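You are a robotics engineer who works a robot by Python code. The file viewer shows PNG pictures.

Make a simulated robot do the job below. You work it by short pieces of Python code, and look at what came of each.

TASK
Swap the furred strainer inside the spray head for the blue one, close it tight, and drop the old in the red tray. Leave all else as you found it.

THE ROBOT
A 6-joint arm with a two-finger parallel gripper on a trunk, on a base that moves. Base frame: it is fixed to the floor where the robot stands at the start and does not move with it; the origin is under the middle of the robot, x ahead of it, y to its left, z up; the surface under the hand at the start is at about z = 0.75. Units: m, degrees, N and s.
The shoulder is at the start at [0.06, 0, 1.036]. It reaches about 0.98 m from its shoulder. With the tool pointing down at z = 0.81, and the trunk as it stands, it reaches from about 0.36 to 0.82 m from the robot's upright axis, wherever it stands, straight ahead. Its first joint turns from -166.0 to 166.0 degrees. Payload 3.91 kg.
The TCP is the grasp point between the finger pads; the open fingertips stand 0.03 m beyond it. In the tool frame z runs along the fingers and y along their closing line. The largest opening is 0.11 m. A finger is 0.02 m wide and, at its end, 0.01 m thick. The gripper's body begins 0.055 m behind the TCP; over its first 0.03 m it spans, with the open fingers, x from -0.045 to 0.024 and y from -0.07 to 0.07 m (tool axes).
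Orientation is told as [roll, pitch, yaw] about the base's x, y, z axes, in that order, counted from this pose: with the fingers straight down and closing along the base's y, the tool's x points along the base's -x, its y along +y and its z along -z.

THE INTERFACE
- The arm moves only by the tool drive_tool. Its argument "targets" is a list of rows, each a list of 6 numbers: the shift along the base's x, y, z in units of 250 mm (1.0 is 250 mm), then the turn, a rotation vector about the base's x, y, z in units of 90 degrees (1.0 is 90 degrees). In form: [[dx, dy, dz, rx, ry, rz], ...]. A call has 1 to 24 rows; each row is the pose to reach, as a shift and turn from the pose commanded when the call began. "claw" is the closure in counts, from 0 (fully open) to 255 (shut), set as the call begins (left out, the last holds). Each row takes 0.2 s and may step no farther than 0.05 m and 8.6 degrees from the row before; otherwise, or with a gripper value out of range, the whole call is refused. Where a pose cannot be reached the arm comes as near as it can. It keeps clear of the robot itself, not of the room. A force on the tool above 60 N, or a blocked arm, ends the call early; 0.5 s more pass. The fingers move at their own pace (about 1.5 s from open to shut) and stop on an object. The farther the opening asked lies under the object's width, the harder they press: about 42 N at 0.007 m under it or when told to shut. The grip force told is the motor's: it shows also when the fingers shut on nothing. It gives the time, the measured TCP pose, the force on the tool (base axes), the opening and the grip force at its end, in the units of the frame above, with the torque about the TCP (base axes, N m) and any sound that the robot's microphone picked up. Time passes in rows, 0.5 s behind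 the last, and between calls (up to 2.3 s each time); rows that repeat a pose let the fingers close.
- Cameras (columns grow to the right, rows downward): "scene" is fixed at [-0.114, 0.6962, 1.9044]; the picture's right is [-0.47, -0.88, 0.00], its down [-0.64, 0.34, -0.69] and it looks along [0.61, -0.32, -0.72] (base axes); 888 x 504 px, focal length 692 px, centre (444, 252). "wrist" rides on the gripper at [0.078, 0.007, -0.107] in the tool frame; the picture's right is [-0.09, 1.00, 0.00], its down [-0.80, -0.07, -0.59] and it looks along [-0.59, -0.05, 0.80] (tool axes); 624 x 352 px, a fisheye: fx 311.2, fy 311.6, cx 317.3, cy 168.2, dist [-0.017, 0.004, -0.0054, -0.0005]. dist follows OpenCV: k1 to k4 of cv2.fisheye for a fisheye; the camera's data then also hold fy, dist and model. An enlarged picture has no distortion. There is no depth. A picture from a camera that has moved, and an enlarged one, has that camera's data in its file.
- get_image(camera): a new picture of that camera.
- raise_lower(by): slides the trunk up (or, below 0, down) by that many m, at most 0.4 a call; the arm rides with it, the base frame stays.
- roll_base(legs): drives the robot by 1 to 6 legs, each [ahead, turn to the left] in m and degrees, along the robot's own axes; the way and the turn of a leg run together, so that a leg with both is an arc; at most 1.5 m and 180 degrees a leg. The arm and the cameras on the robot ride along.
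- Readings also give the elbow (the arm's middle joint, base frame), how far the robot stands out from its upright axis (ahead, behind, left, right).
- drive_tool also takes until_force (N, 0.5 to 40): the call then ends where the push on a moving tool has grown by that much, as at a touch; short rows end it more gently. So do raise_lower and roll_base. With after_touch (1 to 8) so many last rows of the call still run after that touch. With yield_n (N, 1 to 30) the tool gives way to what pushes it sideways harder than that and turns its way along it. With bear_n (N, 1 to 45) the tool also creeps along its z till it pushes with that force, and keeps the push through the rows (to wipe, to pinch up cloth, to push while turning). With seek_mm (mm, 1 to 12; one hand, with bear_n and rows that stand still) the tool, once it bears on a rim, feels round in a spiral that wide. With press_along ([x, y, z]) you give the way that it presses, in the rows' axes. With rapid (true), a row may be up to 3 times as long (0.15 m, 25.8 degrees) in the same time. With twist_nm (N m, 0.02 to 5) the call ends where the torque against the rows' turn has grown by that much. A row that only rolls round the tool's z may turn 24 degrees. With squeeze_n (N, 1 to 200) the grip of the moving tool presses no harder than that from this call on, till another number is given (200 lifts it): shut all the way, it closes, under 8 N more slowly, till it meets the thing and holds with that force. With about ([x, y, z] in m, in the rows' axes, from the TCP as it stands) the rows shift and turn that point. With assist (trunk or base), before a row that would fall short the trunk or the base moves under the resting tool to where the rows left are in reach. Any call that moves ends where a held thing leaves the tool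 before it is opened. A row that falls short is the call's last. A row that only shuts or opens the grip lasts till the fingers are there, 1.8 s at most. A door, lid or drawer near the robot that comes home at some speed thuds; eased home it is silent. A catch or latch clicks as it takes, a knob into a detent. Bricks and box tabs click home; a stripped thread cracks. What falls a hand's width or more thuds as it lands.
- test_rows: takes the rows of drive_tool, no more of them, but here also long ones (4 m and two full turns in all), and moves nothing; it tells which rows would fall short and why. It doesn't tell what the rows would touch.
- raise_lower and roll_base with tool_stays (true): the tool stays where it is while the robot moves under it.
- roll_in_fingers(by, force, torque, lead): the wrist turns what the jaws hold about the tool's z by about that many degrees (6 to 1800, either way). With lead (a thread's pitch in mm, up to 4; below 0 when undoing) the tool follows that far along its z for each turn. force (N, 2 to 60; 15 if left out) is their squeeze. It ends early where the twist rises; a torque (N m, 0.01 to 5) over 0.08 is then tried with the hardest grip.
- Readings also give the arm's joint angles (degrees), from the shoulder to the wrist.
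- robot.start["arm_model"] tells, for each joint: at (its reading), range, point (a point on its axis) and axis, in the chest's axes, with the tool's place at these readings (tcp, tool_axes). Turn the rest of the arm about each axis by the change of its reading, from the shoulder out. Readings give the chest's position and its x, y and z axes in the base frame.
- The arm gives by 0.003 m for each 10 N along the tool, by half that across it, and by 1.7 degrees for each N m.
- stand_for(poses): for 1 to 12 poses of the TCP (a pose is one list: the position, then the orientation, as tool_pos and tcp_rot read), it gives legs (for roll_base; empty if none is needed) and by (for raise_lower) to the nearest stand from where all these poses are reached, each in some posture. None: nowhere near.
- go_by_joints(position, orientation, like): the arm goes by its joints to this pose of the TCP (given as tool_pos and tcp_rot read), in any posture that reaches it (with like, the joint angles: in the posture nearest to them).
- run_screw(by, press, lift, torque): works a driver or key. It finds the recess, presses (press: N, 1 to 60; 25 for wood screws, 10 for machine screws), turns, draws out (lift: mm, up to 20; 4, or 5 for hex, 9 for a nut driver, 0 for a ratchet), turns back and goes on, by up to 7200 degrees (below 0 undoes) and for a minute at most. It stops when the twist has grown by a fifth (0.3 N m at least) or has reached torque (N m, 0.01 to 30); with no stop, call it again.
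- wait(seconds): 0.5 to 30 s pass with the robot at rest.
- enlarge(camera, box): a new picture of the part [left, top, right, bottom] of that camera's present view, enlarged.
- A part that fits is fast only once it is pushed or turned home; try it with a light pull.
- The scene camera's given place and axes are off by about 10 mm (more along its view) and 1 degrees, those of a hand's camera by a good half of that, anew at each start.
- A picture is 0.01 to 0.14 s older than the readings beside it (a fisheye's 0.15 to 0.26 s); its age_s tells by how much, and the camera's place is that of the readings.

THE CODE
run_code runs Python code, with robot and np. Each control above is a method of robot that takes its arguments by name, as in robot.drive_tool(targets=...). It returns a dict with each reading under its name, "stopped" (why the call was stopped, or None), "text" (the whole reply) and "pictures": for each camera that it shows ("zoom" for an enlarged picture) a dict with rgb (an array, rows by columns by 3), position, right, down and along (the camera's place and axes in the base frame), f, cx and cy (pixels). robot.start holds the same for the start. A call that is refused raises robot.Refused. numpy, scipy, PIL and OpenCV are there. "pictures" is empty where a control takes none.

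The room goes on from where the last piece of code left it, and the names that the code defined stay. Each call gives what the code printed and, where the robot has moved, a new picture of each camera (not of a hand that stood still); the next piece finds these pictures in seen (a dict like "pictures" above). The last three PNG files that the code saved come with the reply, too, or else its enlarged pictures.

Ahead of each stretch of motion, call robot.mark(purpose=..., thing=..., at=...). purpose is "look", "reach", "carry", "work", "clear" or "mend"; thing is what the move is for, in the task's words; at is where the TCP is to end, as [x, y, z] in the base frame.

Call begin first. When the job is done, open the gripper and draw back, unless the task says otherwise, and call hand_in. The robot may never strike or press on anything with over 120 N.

Request:
begin()

```text
The code runs in /workdir/runs/start0.
t: 0.0
tool_pos: [0.4163, 0.1053, 1.0214]
tcp_rot: [0.0, 0.0, -0.1]
force: [0.2, 1.1, 0.4]
wrist_torque: [0.02, 0.0, 0.02]
opening: 0.1103
grasp_force: 0.0
joint angles: [-16.3, 3.6, 0.0, 126.1, 0.0, 50.3, 16.3]
elbow: [0.121, 0.0198, 1.4346]
trunk travel left (down, up): [-0.461, 0.149]
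robot x, y, heading: [0.0004, 0.0011, -0.2]
stands out: [0.471, 0.26, 0.263, 0.263]
chest position: [0.0006, -0.0004, 1.0366]
chest axes: [[1.0, 0.0, -0.0001], [0.0, 1.0, 0.0], [0.0001, 0.0, 1.0]]
at 0 s; pictures: scene, wrist
```

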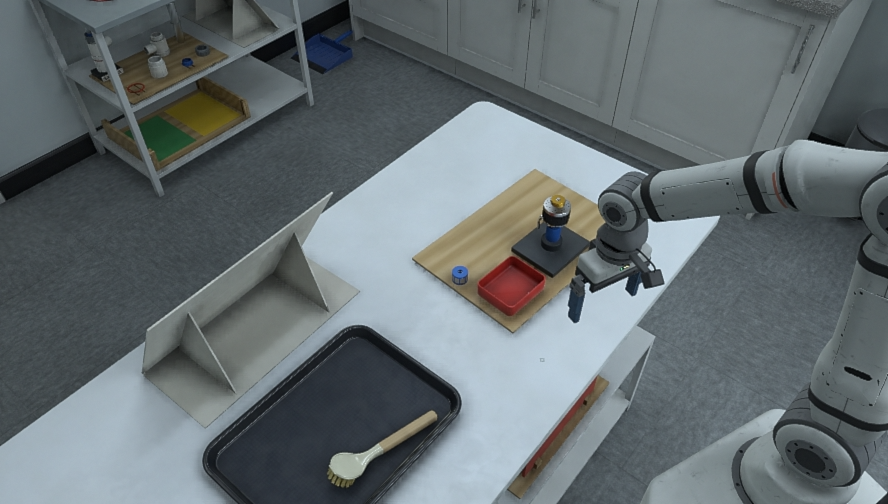

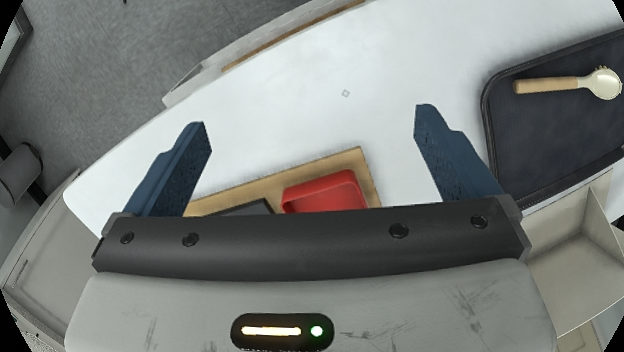

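```python
print(robot.start.keys())
print({k:v for k,v in robot.start.items() if k not in ('pictures',)})
for c,p in robot.start['pictures'].items():
    print(c,{k:v for k,v in p.items() if k!='rgb'})
z1=robot.enlarge(camera='scene',box=[480,175,628,285])
z2=robot.enlarge(camera='scene',box=[410,230,558,340])
z3=robot.enlarge(camera='scene',box=[520,185,595,260])
for z in (z1,z2,z3):
    print({k:(v if k!='rgb' else v.shape) for k,v in z['pictures']['zoom'].items()})
```

```text
dict_keys(['stopped', 'text', 't', 'tool_pos', 'tcp_rot', 'force', 'wrist_torque', 'opening', 'grasp_force', 'joint angles', 'elbow', 'trunk travel left (down, up)', 'robot x, y, heading', 'stands out', 'chest position', 'chest axes', 'pictures', 'arm_model'])
{'stopped': None, 'text': 't: 0.0\ntool_pos: [0.4163, 0.1053, 1.0214]\ntcp_rot: [0.0, 0.0, -0.1]\nforce: [0.2, 1.1, 0.4]\nwrist_torque: [0.02, 0.0, 0.02]\nopening: 0.1103\ngrasp_force: 0.0\njoint angles: [-16.3, 3.6, 0.0, 126.1, 0.0, 50.3, 16.3]\nelbow: [0.121, 0.0198, 1.4346]\ntrunk travel left (down, up): [-0.461, 0.149]\nrobot x, y, heading: [0.0004, 0.0011, -0.2]\nstands out: [0.471, 0.26, 0.263, 0.263]\nchest position: [0.0006, -0.0004, 1.0366]\nchest axes: [[1.0, 0.0, -0.0001], [0.0, 1.0, 0.0], [0.0001, 0.0, 1.0]]', 't': 0.0, 'tool_pos': [0.4163, 0.1053, 1.0214], 'tcp_rot': [0.0, 0.0, -0.1], 'force': [0.2, 1.1, 0.4], 'wrist_torque': [0.02, 0.0, 0.02], 'opening': 0.1103, 'grasp_force': 0.0, 'joint angles': [-16.3, 3.6, 0.0, 126.1, 0.0, 50.3, 16.3], 'elbow': [0.121, 0.0198, 1.4346], 'trunk travel left (down, up)': [-0.461, 0.149], 'robot x, y, heading': [0.0004, 0.0011, -0.2], 'stands out': [0.471, 0.26, 0.263, 0.263], 'chest position': [0.0006, -0.0004, 1.0366], 'chest axes': [[1.0, 0.0, -0.0001], [0.0, 1.0, 0.0], [0.0001, 0.0, 1.0]],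 'arm_model': {'at': [-16.29, 3.56, 0.0, 126.11, 0.0, 50.33, 16.3], 'range': [[-164.0, 164.0], [-84.0, 118.0], [0.0, 0.0], [2.0, 147.0], [-164.0, 164.0], [-115.0, 115.0], [-172.0, 172.0]], 'point': [[0.0599, 0.0, -0.1598], [0.0599, 0.0, 0.0002], [0.0671, 0.0021, 0.1199], [0.1199, 0.0175, 0.397], [0.2306, 0.0498, 0.3506], [0.4165, 0.1042, 0.19], [0.4165, 0.1042, 0.12]], 'axis': [[0.0001, 0.0, -1.0], [-0.2805, 0.9598, 0.0], [0.0, 0.0, 0.0], [-0.2805, 0.9598, 0.0], [0.7389, 0.216, -0.6382], [-0.2806, 0.9598, 0.0], [0.0001, 0.0, -1.0]], 'slides': [False, False, False, False, False, False, False], 'tcp': [0.4165, 0.1042, -0.015], 'tool_axes': [[-1.0, 0.0, -0.0001], [0.0, 1.0, 0.0], [0.0001, 0.0, -1.0]]}}
scene {'position': array([-0.114 ,  0.6962,  1.9044]), 'right': array([-0.4716, -0.8818,  0.    ]), 'down': array([-0.6394,  0.3419, -0.6887]), 'along': array([ 0.6073, -0.3248, -0.725 ]), 'f': 692.4, 'cx': 444.0, 'cy': 252.0, 'age_s': 0.051}
wrist {'position': array([0.34  , 0.1108, 1.1277]), 'right': array([8.94e-02, 9.96e-01, 4.00e-04]), 'down': array([ 0.8008, -0.0722,  0.5946]), 'along': array([ 0.5922, -0.0528, -0.8041]), 'f': 311.2, 'cx': 317.3, 'cy': 168.2, 'fy': 311.6, 'dist': array([-0.017 ,  0.004 , -0.0054, -0.0005]), 'model': 'fisheye', 'age_s': 0.249}
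{'position': array([-0.114 ,  0.6962,  1.9044]), 'right': array([-0.4716, -0.8818,  0.    ]), 'down': array([-0.6394,  0.3419, -0.6887]), 'along': array([ 0.6073, -0.3248, -0.725 ]), 'f': 3172.3, 'cx': -60.0, 'cy': 352.8, 'age_s': 0.051, 'rgb': (504, 888, 3)}
{'position': array([-0.114 ,  0.6962,  1.9044]), 'right': array([-0.4716, -0.8818,  0.    ]), 'down': array([-0.6394,  0.3419, -0.6887]), 'along': array([ 0.6073, -0.3248, -0.725 ]), 'f': 3172.3, 'cx': 260.7, 'cy': 100.8, 'age_s': 0.051, 'rgb': (504, 888, 3)}
{'position': array([-0.114 ,  0.6962,  1.9044]), 'right': array([-0.4716, -0.8818,  0.    ]), 'down': array([-0.6394,  0.3419, -0.6887]), 'along': array([ 0.6073, -0.3248, -0.725 ]), 'f': 4652.7, 'cx': -318.7, 'cy': 450.2, 'age_s': 0.051, 'rgb': (504, 888, 3)}
at 0 s; pictures: 002_zoom.png, 003_zoom.png, 004_zoom.png
```

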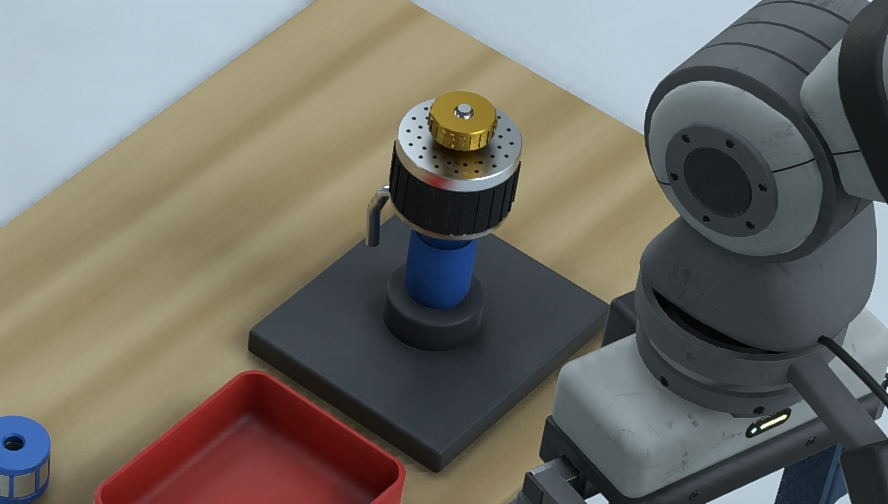

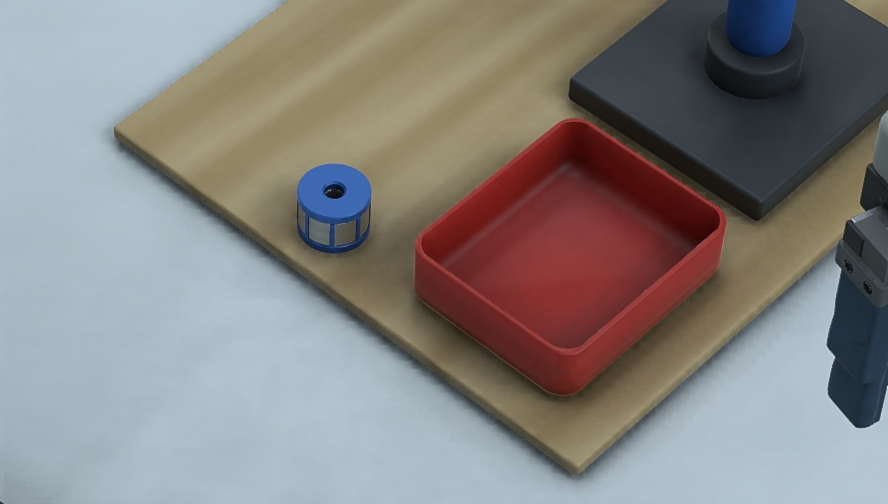

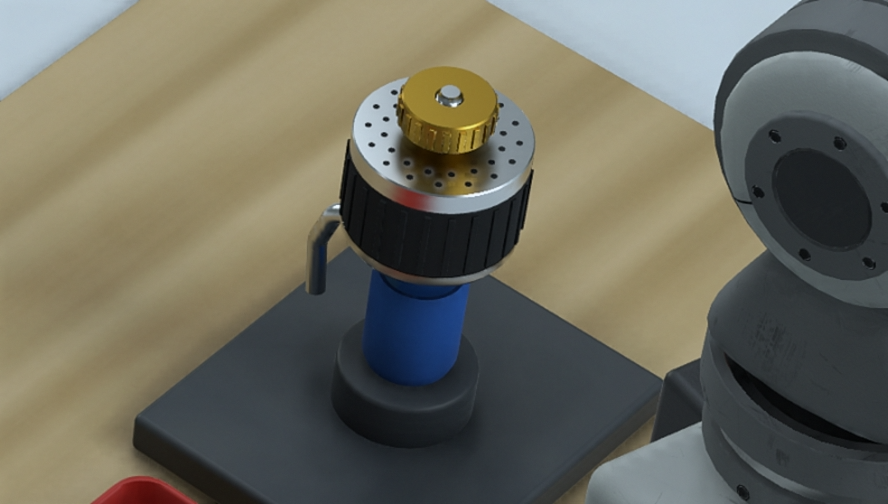

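```python
import cv2
from PIL import Image
from scipy.spatial.transform import Rotation as Rot
def ray(p,u,v):
    if p.get('model')=='fisheye':
        K=np.array([[p['f'],0,p['cx']],[0,p['fy'],p['cy']],[0,0,1.]])
        xy=cv2.fisheye.undistortPoints(np.array([[[u,v]]],float),K,np.array(p['dist'],float))[0,0]
    else:
        xy=((u-p['cx'])/p['f'],(v-p['cy'])/p['f'])
    d=np.array(p['right'])*xy[0]+np.array(p['down'])*xy[1]+np.array(p['along'])
    return np.array(p['position']),d/np.linalg.norm(d)
def onz(p,u,v,z):
    o,d=ray(p,u,v); return o+d*(z-o[2])/d[2]
def proj(p,P):
    q=np.array(P,float)-np.array(p['position'])
    c=np.array([q@p['right'],q@p['down'],q@p['along']])
    if p.get('model')=='fisheye':
        K=np.array([[p['f'],0,p['cx']],[0,p['fy'],p['cy']],[0,0,1.]])
        return cv2.fisheye.distortPoints(np.array([[c[:2]/c[2]]]),K,np.array(p['dist'],float))[0,0]
    return np.array([p['cx']+p['f']*c[0]/c[2],p['cy']+p['f']*c[1]/c[2]])
Z1,Z2,Z3=[z['pictures']['zoom'] for z in (z1,z2,z3)]
np.set_printoptions(precision=4,suppress=True)
print('board corner',onz(Z2,579,477,0.75),onz(Z2,579,468,0.76),onz(Z2,114,129,0.76))
print('strainer base',onz(Z2,334,226,0.76))
for h in (0.78,0.785,0.79): print('top',h,onz(Z2,334,190,h))
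print('plate corner',onz(Z1,438,473,0.76),[onz(Z1,438,453,h) for h in (0.77,0.775,0.78)])
print('plate top corners',[onz(Z1,u,v,0.775) for u,v in [(248,333),(438,453),(612,304)]])
for h in (0.86,0.88,0.9,0.92): print('stud',h,onz(Z3,450,93,h))
S=robot.start['pictures']['scene']
print(proj(S,[0.4163,0.1053+0.06,0.9914]),proj(S,[0.4163,0.1053-0.06,0.9914]))
za=robot.enlarge(camera='scene',box=[535,190,580,235])
zb=robot.enlarge(camera='scene',box=[440,258,480,292])
zc=robot.enlarge(camera='scene',box=[545,240,693,330])
```

```text
board corner [0.5789 0.1628 0.75  ] [0.5771 0.1648 0.76  ] [0.8618 0.2564 0.76  ]
strainer base [0.755  0.1916 0.76  ]
top 0.78 [0.7597 0.1893 0.78  ]
top 0.785 [0.7559 0.1916 0.785 ]
top 0.79 [0.752  0.1938 0.79  ]
plate corner [0.6616 0.0101 0.76  ] [array([0.6654, 0.0089, 0.77  ]), array([0.662 , 0.0119, 0.775 ]), array([0.6585, 0.015 , 0.78  ])]
plate top corners [array([0.7722, 0.0497, 0.775 ]), array([0.662 , 0.0119, 0.775 ]), array([ 0.7037, -0.1209,  0.775 ])]
stud 0.86 [ 0.7849 -0.0757  0.86  ]
stud 0.88 [ 0.7677 -0.0609  0.88  ]
stud 0.9 [ 0.7504 -0.0461  0.9   ]
stud 0.92 [ 0.7332 -0.0313  0.92  ]
[574.5619 316.7813] [631.5963 290.9046]
at 0 s; pictures: 005_zoom.png, 006_zoom.png, 007_zoom.png
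```

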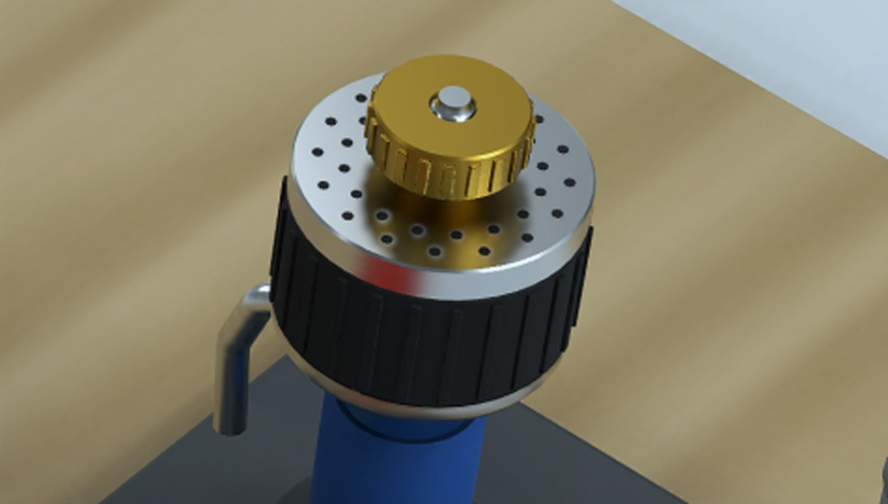

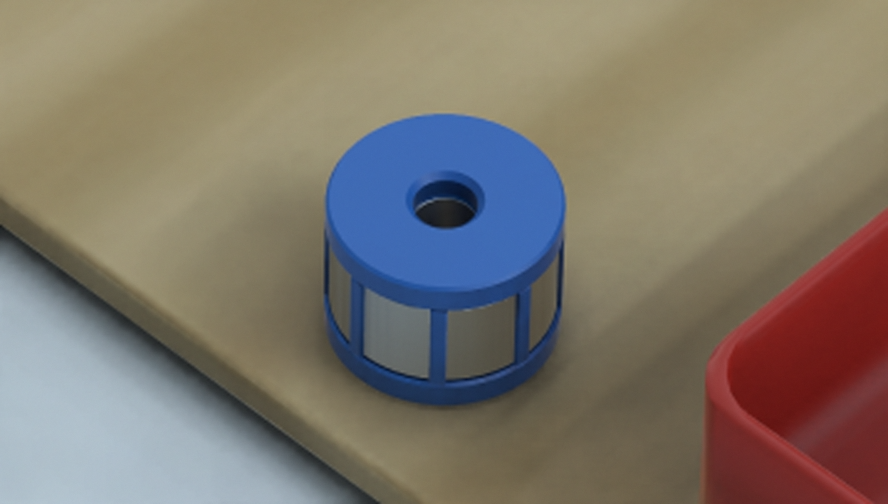

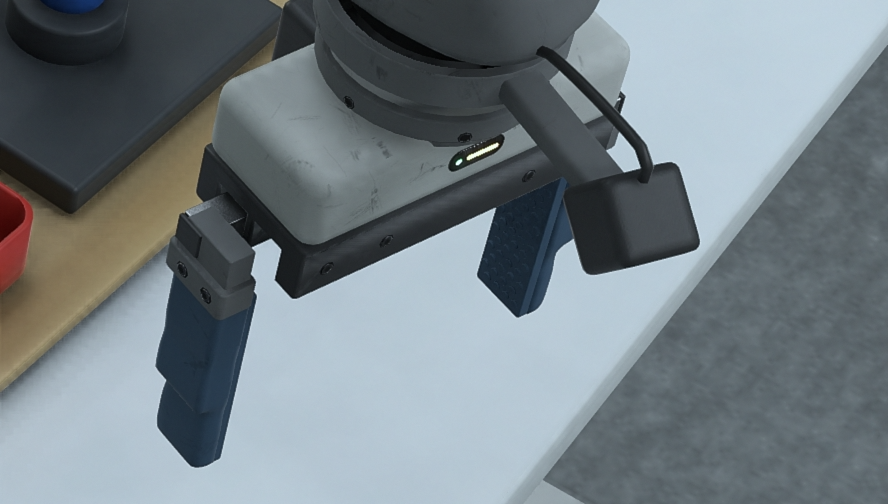

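```python
ZA,ZB,ZC=[z['pictures']['zoom'] for z in (za,zb,zc)]
T0=np.array([0.4163,0.1053,1.0214])
for dy in (0.065,0.055,-0.055,-0.065):
    print(dy,[proj(ZC,T0+[dx,dy,-0.03]) for dx in (0.01,-0.01)])
def zoom(cam,box):
    return robot.enlarge(camera=cam,box=box)['pictures']['zoom']
W0a=zoom('wrist',[140,100,280,180])
W0b=zoom('wrist',[350,85,490,165])
W0c=zoom('wrist',[210,80,450,215])
for z in (W0a,W0b,W0c): print({k:(v if k!='rgb' else v.shape) for k,v in z.items()})
print(robot.test_rows(targets=[[(0.738-0.4163)/.25,(-0.036-0.1053)/.25,(1.0-1.0214)/.25,0,0,0],[(0.738-0.4163)/.25,(-0.036-0.1053)/.25,(0.9-1.0214)/.25,0,0,0],[(0.756-0.4163)/.25,(0.19-0.1053)/.25,(0.79-1.0214)/.25,0,0,0]])['text'])
```

```text
0.065 [array([161.8227, 412.9167]), array([201.0366, 459.7349])]
0.055 [array([189.2451, 400.5648]), array([228.6375, 447.1207])]
-0.055 [array([481.0922, 269.1069]), array([522.2842, 312.9179])]
-0.065 [array([506.7642, 257.5434]), array([548.1057, 301.117 ])]
{'position': array([0.34  , 0.1108, 1.1277]), 'right': array([0.0894, 0.996 , 0.0004]), 'down': array([ 0.8008, -0.0722,  0.5946]), 'along': array([ 0.5922, -0.0528, -0.8041]), 'f': 1161.0, 'cx': 763.9, 'cy': 433.7, 'age_s': 0.249, 'rgb': (624, 624, 3)}
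{'position': array([0.34  , 0.1108, 1.1277]), 'right': array([0.0894, 0.996 , 0.0004]), 'down': array([ 0.8008, -0.0722,  0.5946]), 'along': array([ 0.5922, -0.0528, -0.8041]), 'f': 1161.0, 'cx': -122.6, 'cy': 497.3, 'age_s': 0.249, 'rgb': (624, 624, 3)}
{'position': array([0.34  , 0.1108, 1.1277]), 'right': array([0.0894, 0.996 , 0.0004]), 'down': array([ 0.8008, -0.0722,  0.5946]), 'along': array([ 0.5922, -0.0528, -0.8041]), 'f': 741.7, 'cx': 274.9, 'cy': 367.7, 'age_s': 0.249, 'rgb': (624, 624, 3)}
every row is in reach
at 0 s; pictures: scene, wrist, 008_zoom.png, 009_zoom.png, 010_zoom.png
```

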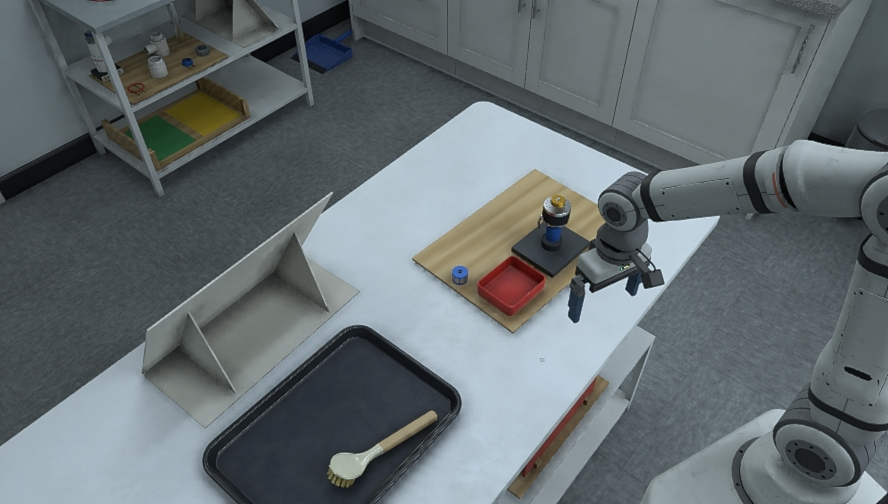

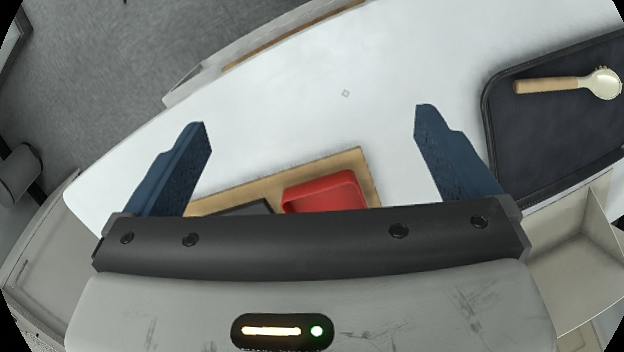

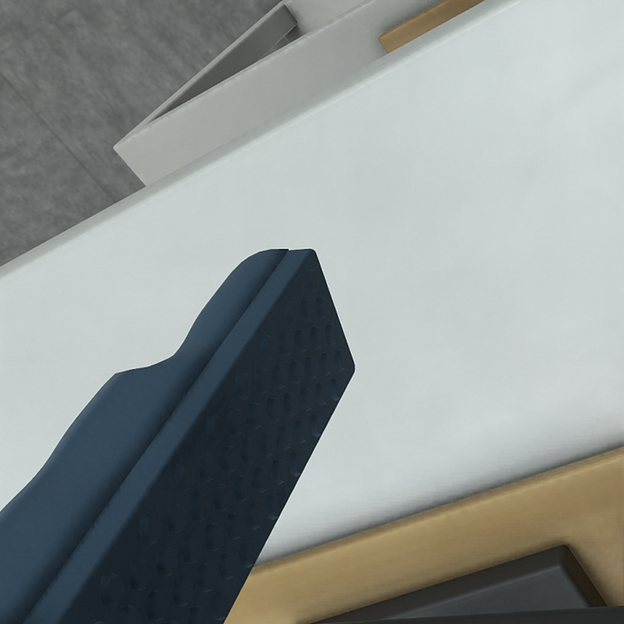

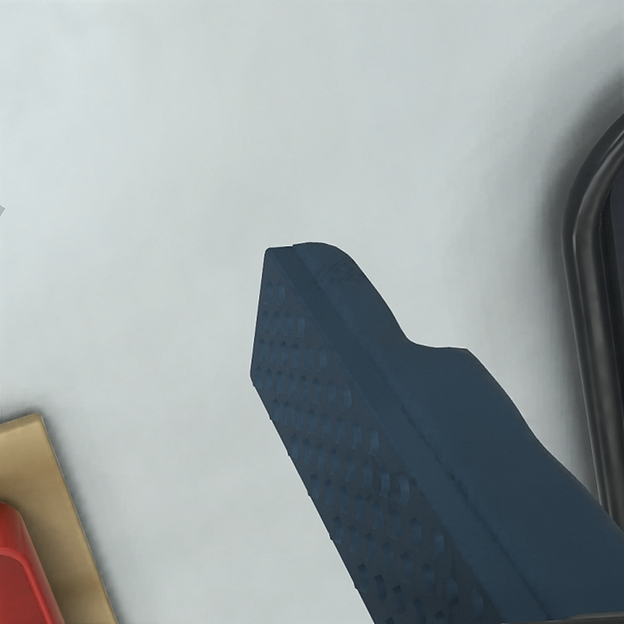

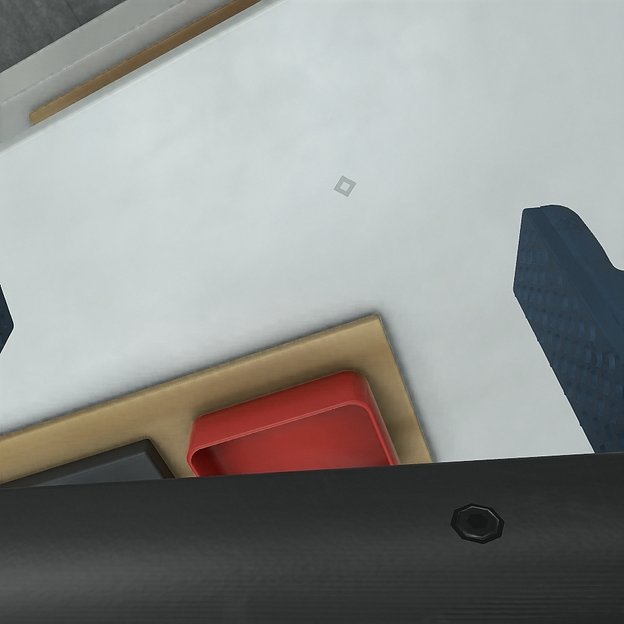

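```python
R0=Rot.from_euler('z',-0.1,degrees=True).as_matrix()
for z,dy in ((W0a,-0.05515),(W0b,0.05515)):
    print([proj(z,T0+R0@[dx,dy,-0.03]) for dx in (-0.01,0.01)])
def tri(obs):
    A=np.zeros((3,3));b=np.zeros(3)
    rs=[ray(*o) for o in obs]
    for o,d in rs:
        M=np.eye(3)-np.outer(d,d);A+=M;b+=M@o
    P=np.linalg.solve(A,b)
    return P,[round(float(np.linalg.norm(np.cross(P-o,d))),4) for o,d in rs]
ZD=zoom('scene',[500,320,580,380])
print(tri([(W0c,380,313),(Z2,579,477)]))
print(tri([(W0c,148,437),(Z1,438,473)]))
print(onz(W0c,345,186,0.75),onz(S,542,360,0.75))
```

```text
[array([347.4397, 253.0622]), array([389.9709, 379.6233])]
[array([316.6549, 247.6363]), array([296.6234, 383.9375])]
(array([0.5914, 0.1544, 0.7332]), [0.0021, 0.0021])
(array([ 0.6855, -0.0107,  0.728 ]), [0.0021, 0.0021])
[0.5009 0.1343 0.75  ] [0.4973 0.1466 0.75  ]
at 0 s; pictures: 013_zoom.png
```

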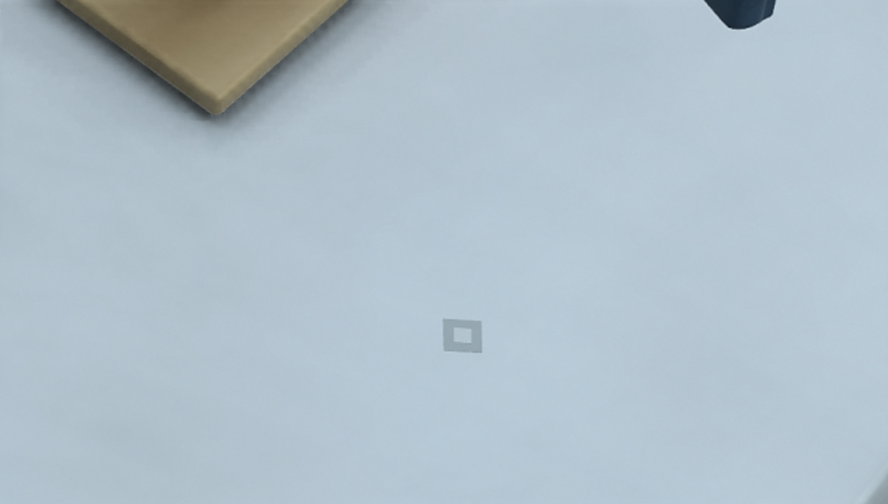

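```python
from scipy.interpolate import CubicSpline, PchipInterpolator
last=dict(robot.start)
def show(r):
    global last
    last=r
    print({k:r.get(k) for k in ('t','tool_pos','tcp_rot','force','wrist_torque','opening','grasp_force','stopped')})
    extra=[l for l in r['text'].split('\n') if not l.startswith(('t:','tool_pos','tcp_rot','force','wrist_torque','opening','grasp_force','elbow','trunk','robot x','stands','chest'))]
    print(extra)
    return r
def Rof(rpy): return Rot.from_euler('xyz',rpy,degrees=True)
def rows_for(pts,rpy=None,speed=0.16,nmin=3,p0=None):
    p0=np.array(last['tool_pos']) if p0 is None else np.array(p0)
    P=np.vstack([p0]+[np.array(p,float) for p in pts])
    s=np.r_[0,np.cumsum(np.maximum(np.linalg.norm(np.diff(P,axis=0),axis=1),1e-6))]
    f=PchipInterpolator(s,P,axis=0)
    rv=np.zeros(3) if rpy is None else (Rof(rpy)*Rof(last['tcp_rot']).inv()).as_rotvec(degrees=True)
    n=int(min(24,max(nmin,np.ceil(s[-1]/speed/0.2),np.ceil(np.linalg.norm(rv)/5.3))))
    t=np.arange(1,n+1)/n
    e=3*t**2-2*t**3
    return [list((f(k*s[-1])-p0)/0.25)+list(rv*k/90) for k in e]
def claw(w): return int(round(255*(1-w/0.11)))
def go(pts,rpy=None,speed=0.16,nmin=3,p0=None,**kw):
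    return show(robot.drive_tool(targets=[[float(x) for x in r] for r in rows_for(pts,rpy,speed,nmin,p0)],**kw))
robot.mark(purpose='reach',thing='brass nut of the spray head',at=[0.742,-0.045,1.01])
r=go([[0.742,-0.045,1.01]],rpy=[0,0,0],claw=claw(0.06))
```

```text
{'t': 3.0, 'tool_pos': [0.7423, -0.0451, 1.0082], 'tcp_rot': [0.0, 0.0, -0.1], 'force': [0.7, 0.6, 0.1], 'wrist_torque': [0.01, 0.04, 0.0], 'opening': 0.06, 'grasp_force': 0.0, 'stopped': None}
['joint angles: [3.8, 47.0, 0.0, 59.3, 0.0, 73.6, -3.9]', "joints allow a turn about the tool's z of: [170.0, -160.0]"]
at 3 s; pictures: scene, wrist
```

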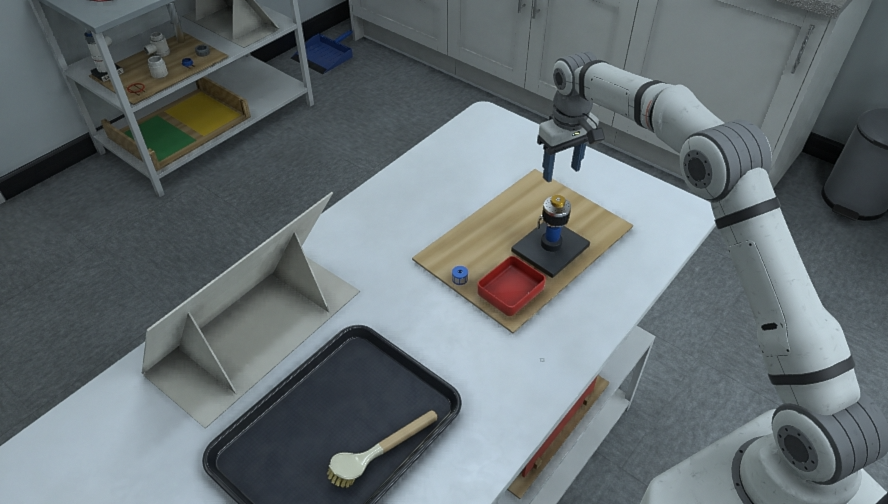

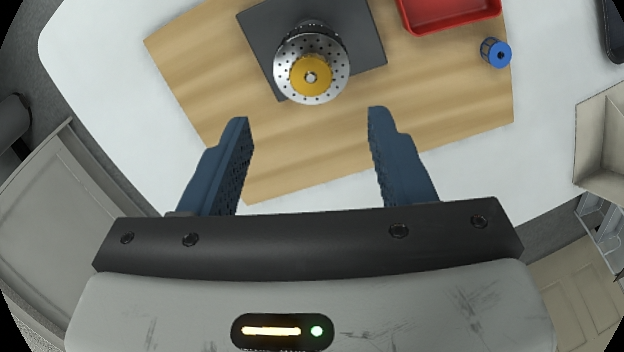

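```python
P1=dict(last)
W1=robot.get_image(camera='wrist'); print(W1['text']); W1=W1['pictures']['wrist']
W1a=zoom('wrist',[260,15,360,115])
W1b=zoom('wrist',[225,0,400,175])
S1a=zoom('scene',[510,135,620,197])
print({k:(v if k!='rgb' else v.shape) for k,v in W1a.items()})
```

```text
taken
{'position': array([ 0.6658, -0.0397,  1.1154]), 'right': array([ 0.087 ,  0.9963, -0.0007]), 'down': array([ 0.8013, -0.0696,  0.5942]), 'along': array([ 0.5919, -0.0522, -0.8043]), 'f': 1672.6, 'cx': 355.9, 'cy': 912.3, 'age_s': 0.237, 'rgb': (624, 624, 3)}
at 3 s; pictures: 017_zoom.png, 018_zoom.png, 019_zoom.png
```

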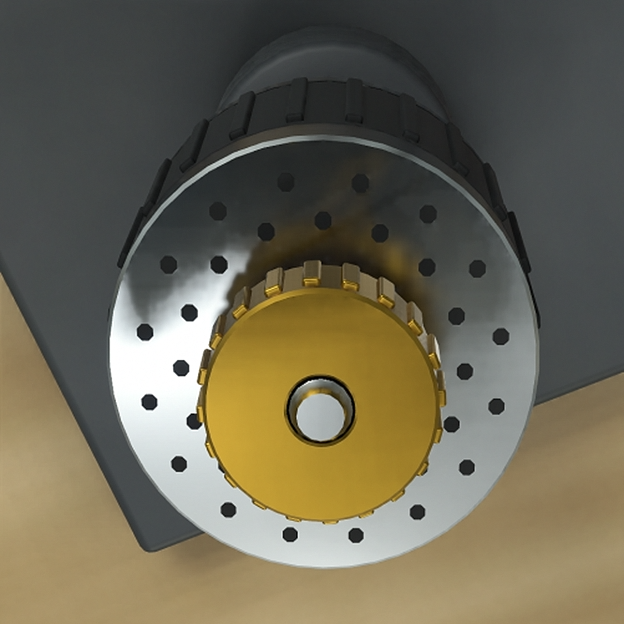

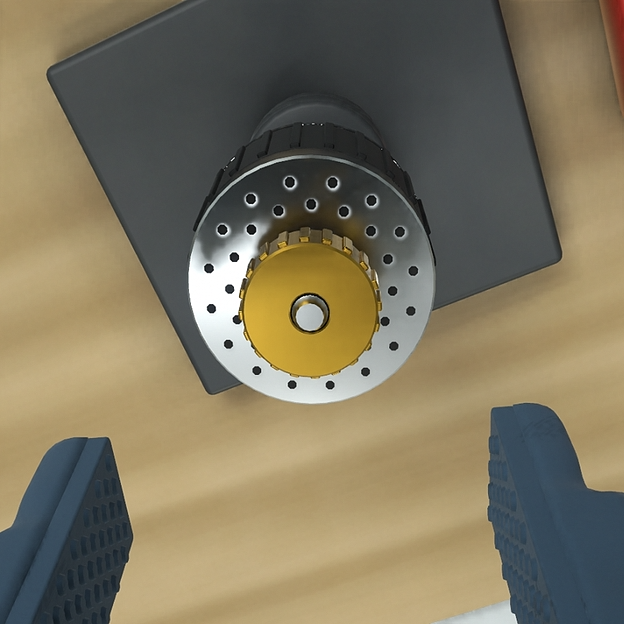

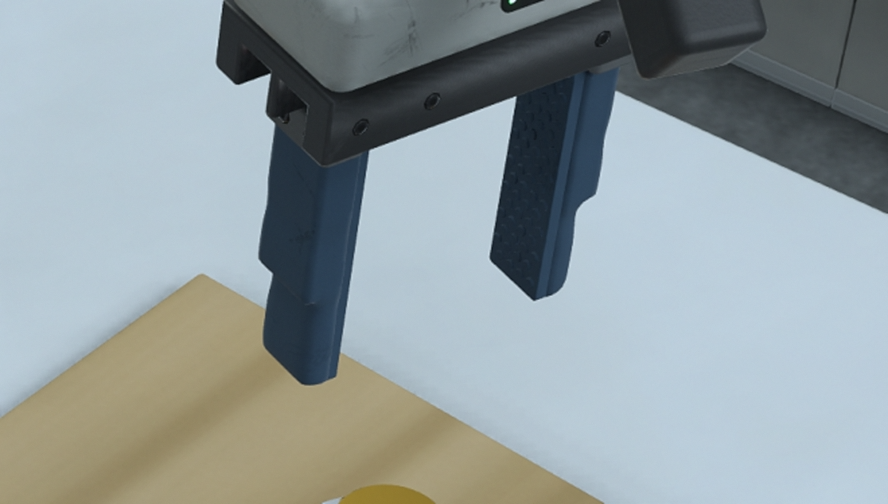

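```python
W1c=zoom('wrist',[440,25,550,135])
W1d=zoom('wrist',[120,0,260,110])
S1b=zoom('scene',[490,160,650,280])
```

```text
at 3 s; pictures: 020_zoom.png, 021_zoom.png, 022_zoom.png
```

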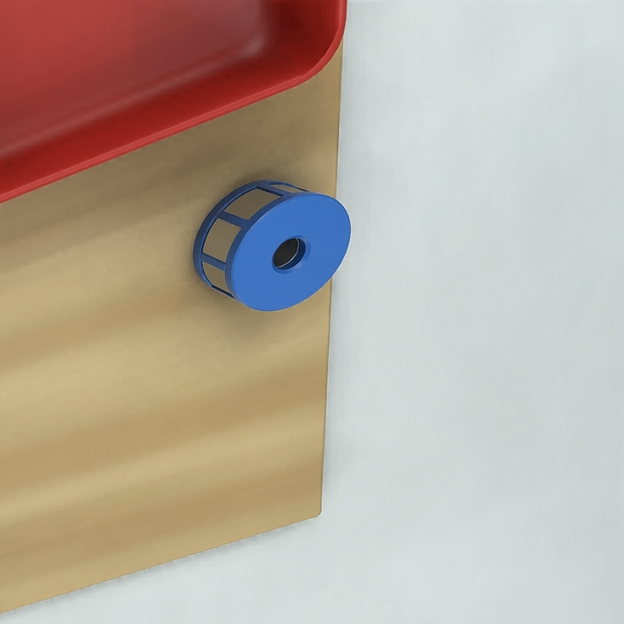

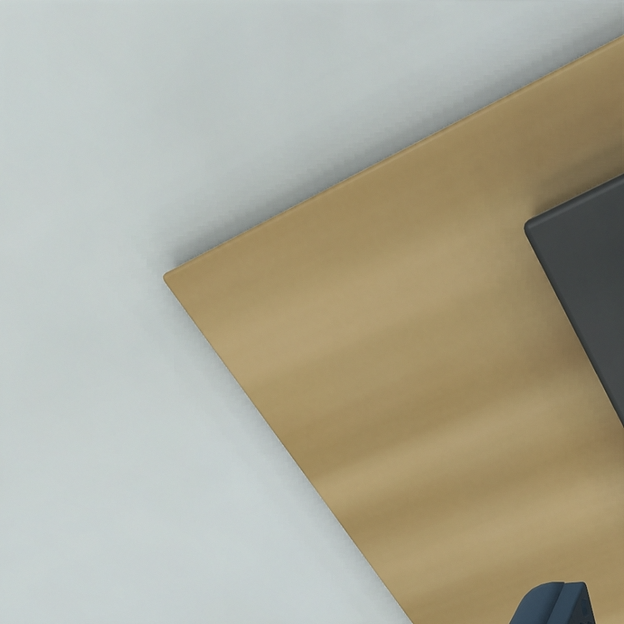

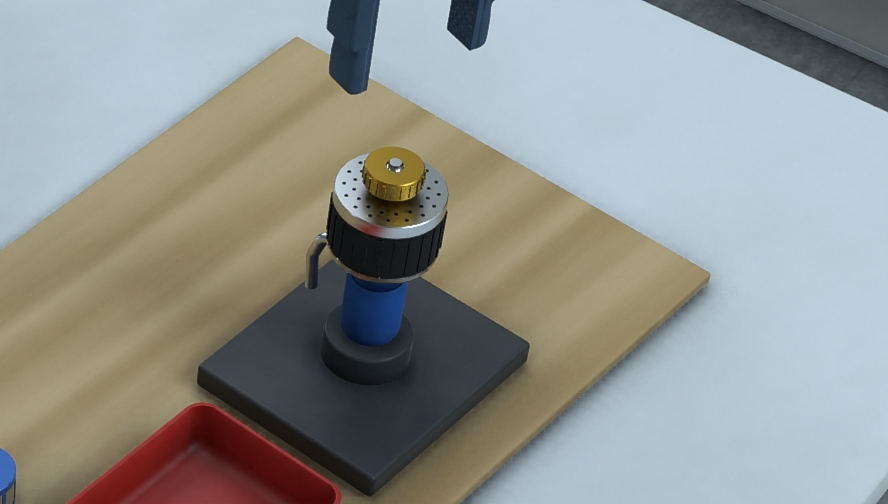

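```python
from scipy.optimize import least_squares
def iswrist(p): return np.linalg.norm(np.array(p['position'])-S['position'])>0.1
def corr(p,c):
    c=c[6:12] if iswrist(p) else c[:6]
    A=np.array([p['right'],p['down'],p['along']]).T
    U,_,Vt=np.linalg.svd(A);A=U@Vt
    B=A@Rot.from_rotvec(c[3:]).as_matrix()
    q=dict(p);q['position']=np.array(p['position'])+A@c[:3];q['right'],q['down'],q['along']=B.T
    return q
P0=robot.start
obs={'stud':[(ZA,455,97),(W1a,321,418)],'nut':[(ZA,453,105),(W1a,321,410)],
'blue':[(ZB,446,201),(W1c,289,253)],'bFL':[(Z2,113,129),(W1c,322,516)],'bNR':[(S1b,712,274),(W1d,162,277)],
'pNR':[(S1b,531,345),(W1b,46,71),(W1d,523,227)],'pFL':[(S1b,197,368),(W1b,564,261)],
'mark':[(ZD,462.5,335.5),(W0c,345,186)],'bNLb':[(ZD,217,118),(W0c,380,313)],'pNLb':[(Z1,438,473),(W0c,148,437)]}
fobs=[(W0a,P0,-1,-1,316,249),(W0a,P0,1,-1,356,371),(W0b,P0,-1,1,266,247),(W0b,P0,1,1,250,377),
(W1b,P1,-1,-1,108,436),(W1b,P1,1,-1,133,537),(W1b,P1,-1,1,491,406),(W1b,P1,1,1,488,513),
(ZC,P0,1,-1,477,277),(ZC,P0,-1,-1,517,318),(ZC,P0,-1,1,220,459),(S1a,P1,1,-1,489,259),(S1a,P1,-1,-1,534,301),(S1a,P1,-1,1,336,377)]
extra=[]
def fit(verbose=True):
    global C,PT,FA
    names=list(obs)
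    x0=np.r_[np.zeros(12),0.0105,0.03,0,np.concatenate([tri(obs[n])[0] for n in names])]
    def res(x):
        c=x[:12];a,tz,dw=x[12:15];pt={n:x[15+3*i:18+3*i] for i,n in enumerate(names)}
        r=list(c/np.array([.01,.01,.015,.017,.017,.017,.005,.005,.007,.01,.01,.01]))+[(a-0.01)/0.001,(tz-0.03)/0.0005,dw/0.0005]
        for n in names:
            for p,u,v in obs[n]: r+=list((proj(corr(p,c),pt[n])-[u,v])/1.5)
        for p,P,sx,sy,u,v in fobs:
            Q=np.array(P['tool_pos'])+Rof(P['tcp_rot']).apply([sx*a,sy*(P['opening']/2+dw),-tz])
            r+=list((proj(corr(p,c),Q)-[u,v])/2)
        r+=list((pt['stud'][:2]-pt['nut'][:2])/0.0002)+list(((pt['pNR'][:2]+pt['pFL'][:2])/2-pt['nut'][:2])/0.001)
        r+=[(pt['pNR'][2]-pt['pFL'][2])/0.0005,(pt['bNR'][2]-pt['bFL'][2])/0.0005,(pt['pNLb'][2]-pt['bFL'][2])/0.001,(pt['mark'][2]-pt['bNLb'][2])/0.001,(pt['mark'][2]-0.75)/0.005]
        for e in extra: r+=list(e(pt))
        return np.array(r)
    s=least_squares(res,x0,x_scale=0.001)
    sd=np.sqrt(np.diag(np.linalg.inv(s.jac.T@s.jac)))
    C=s.x[:12];FA=s.x[12:15];PT={n:s.x[15+3*i:18+3*i] for i,n in enumerate(names)}
    if verbose:
        print('cost',s.cost,len(s.fun),'C',C,'FA',FA)
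        for i,n in enumerate(names): print(n,PT[n],sd[15+3*i:18+3*i])
        print(np.round(s.fun,1))
fit()
```

```text
cost 10.636321971383735 94 C [-0.0058 -0.0034  0.01    0.0014  0.009   0.0105  0.0059  0.002  -0.0041
  0.005  -0.0014 -0.0024] FA [0.0098 0.03   0.0006]
stud [ 0.7388 -0.0451  0.9133] [0.0004 0.0002 0.0009]
nut [ 0.7387 -0.0451  0.911 ] [0.0004 0.0003 0.0009]
blue [0.7585 0.1817 0.7847] [0.0009 0.0009 0.0012]
bFL [0.8686 0.2445 0.7578] [0.0012 0.0012 0.0016]
bNR [ 0.7084 -0.2639  0.7578] [0.001  0.0017 0.0017]
pNR [ 0.7021 -0.1292  0.7725] [0.0009 0.0008 0.0015]
pFL [0.7758 0.0389 0.7725] [0.0009 0.0007 0.0015]
mark [0.5    0.1405 0.7506] [0.0011 0.0009 0.0022]
bNLb [0.5818 0.1573 0.7512] [0.0013 0.0009 0.0022]
pNLb [0.6634 0.0014 0.7578] [0.0014 0.0013 0.0019]
[-0.6 -0.3  0.7  0.1  0.5  0.6  1.2  0.4 -0.6  0.5 -0.1 -0.2 -0.2  0.1
  1.3 -0.2 -0.3 -0.1 -0.4  0.3  0.4  0.1  0.5  0.2  0.2  0.3  0.7 -0.6
 -0.9 -0.2 -0.9  0.6 -0.3  0.4 -0.   0.1 -0.  -0.2  0.7  0.2 -0.8 -0.5
 -0.4 -0.2 -0.4  0.4 -0.2  0.9  0.  -0.4  0.2 -1.  -0.2 -0.   0.5 -0.2
  0.6 -1.5  0.3 -0.3 -0.2 -0.2 -0.   0.1  0.   1.3 -0.1  1.   0.1 -0.5
  0.4  0.2 -0.4 -0.4 -0.6  0.1  0.3  0.  -0.1 -0.2 -0.  -0.1  0.3  0.1
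  0.2  0.2  0.   0.2  0.  -0.  -0.   0.  -0.6  0.1]
at 3 s; pictures: none, as the robot has not moved
```

```python
def overlay(p,circles,name,scale=1):
    q=corr(p,C);im=np.ascontiguousarray(p['rgb']).copy()
    for (c,r,col) in circles:
        for t in np.linspace(0,2*np.pi,60,endpoint=False):
            u=proj(q,np.array(c)+[r*np.cos(t),r*np.sin(t),0])
            cv2.circle(im,(int(round(u[0])),int(round(u[1]))),1,col,-1)
    Image.fromarray(im).save(name)
def ctri(o): return tri([(corr(p,C),u,v) for p,u,v in o])
print(ctri([(ZA,442,170),(W1a,324,357)]))
AX=PT['nut'][:2].copy()
cs=[([*AX,0.911],0.0155,(255,0,0)),([*AX,0.900],0.0155,(255,0,255)),([*AX,0.894],0.0285,(0,255,0)),([*AX,0.887],0.030,(0,255,255)),([*AX,0.861],0.030,(255,255,0))]
overlay(ZA,cs,'a.png');overlay(W1a,cs,'b.png')
B=PT['blue']
overlay(ZB,[(B,0.0175,(255,0,0)),([*B[:2],0.758],0.0175,(0,255,0)),(B,0.0047,(255,255,0))],'c.png')
```

```text
(array([ 0.7375, -0.0445,  0.8954]), [0.0006, 0.0006])
at 3 s; pictures: a.png, b.png, c.png
```

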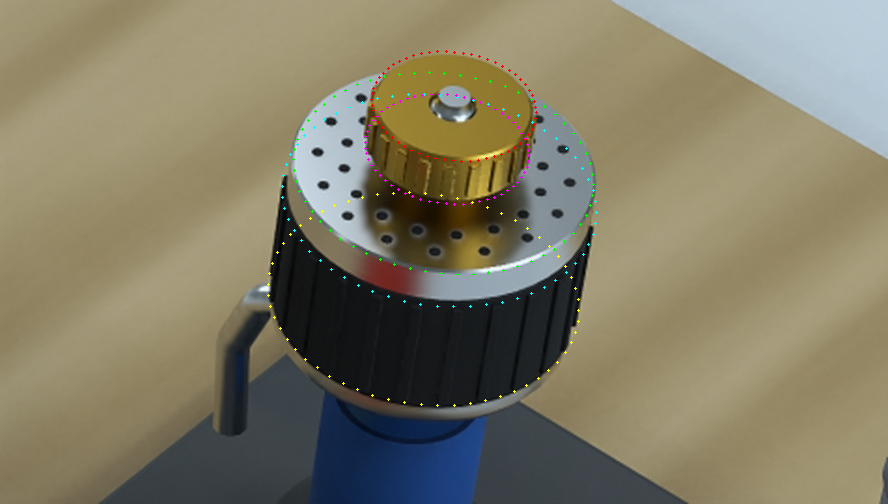

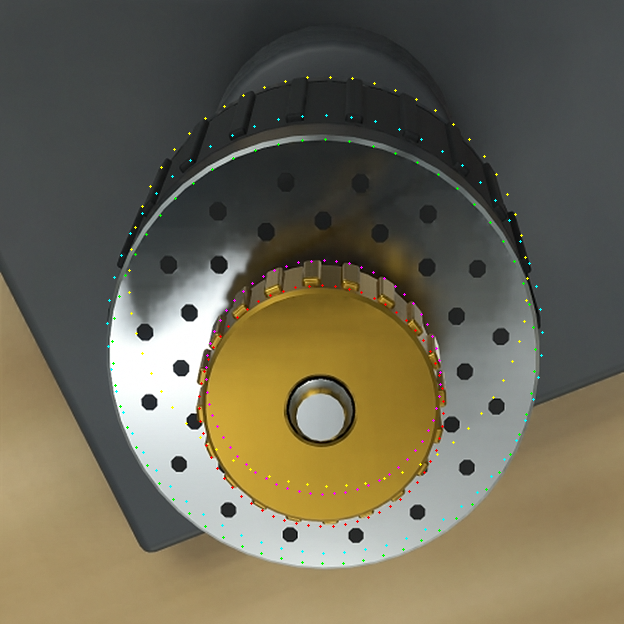

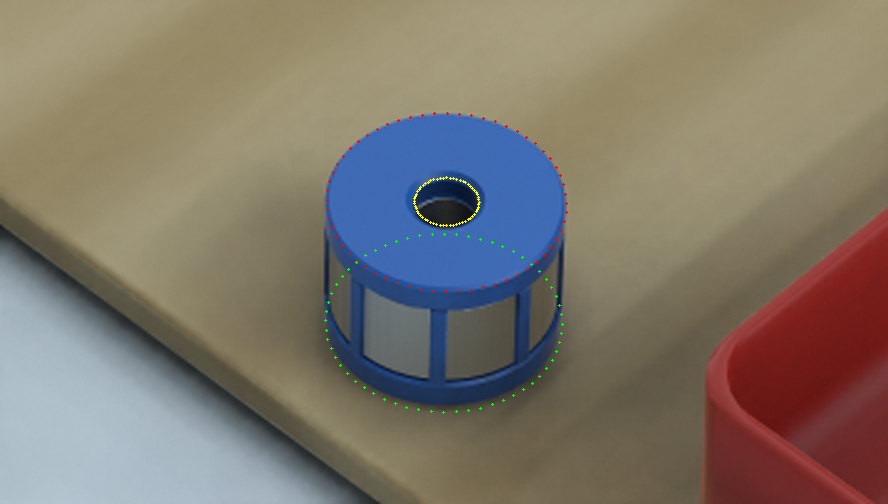

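```python
robot.mark(purpose='reach',thing='brass nut of the spray head',at=[0.7387,-0.0451,0.928])
r=go([[0.7387,-0.0451,0.928]],claw=claw(0.042),speed=0.07)
P2=dict(last)
W2a=zoom('wrist',[245,55,385,195])
S2a=zoom('scene',[530,180,590,235])
cs=[([*AX,0.911],0.015,(255,0,0)),([*AX,0.895],0.0285,(0,255,0))]
overlay(W2a,cs,'a.png');Image.fromarray(S2a['rgb']).save('b.png')
```

```text
{'t': 4.9, 'tool_pos': [0.7378, -0.0452, 0.9286], 'tcp_rot': [0.0, 0.1, -0.1], 'force': [-0.1, 0.2, 0.3], 'wrist_torque': [0.04, -0.01, -0.01], 'opening': 0.0422, 'grasp_force': 0.1, 'stopped': None}
['joint angles: [3.8, 50.2, 0.0, 66.1, 0.0, 63.8, -3.8]', "joints allow a turn about the tool's z of: [170.0, -160.0]"]
at 5 s; pictures: scene, wrist, a.png, b.png
```

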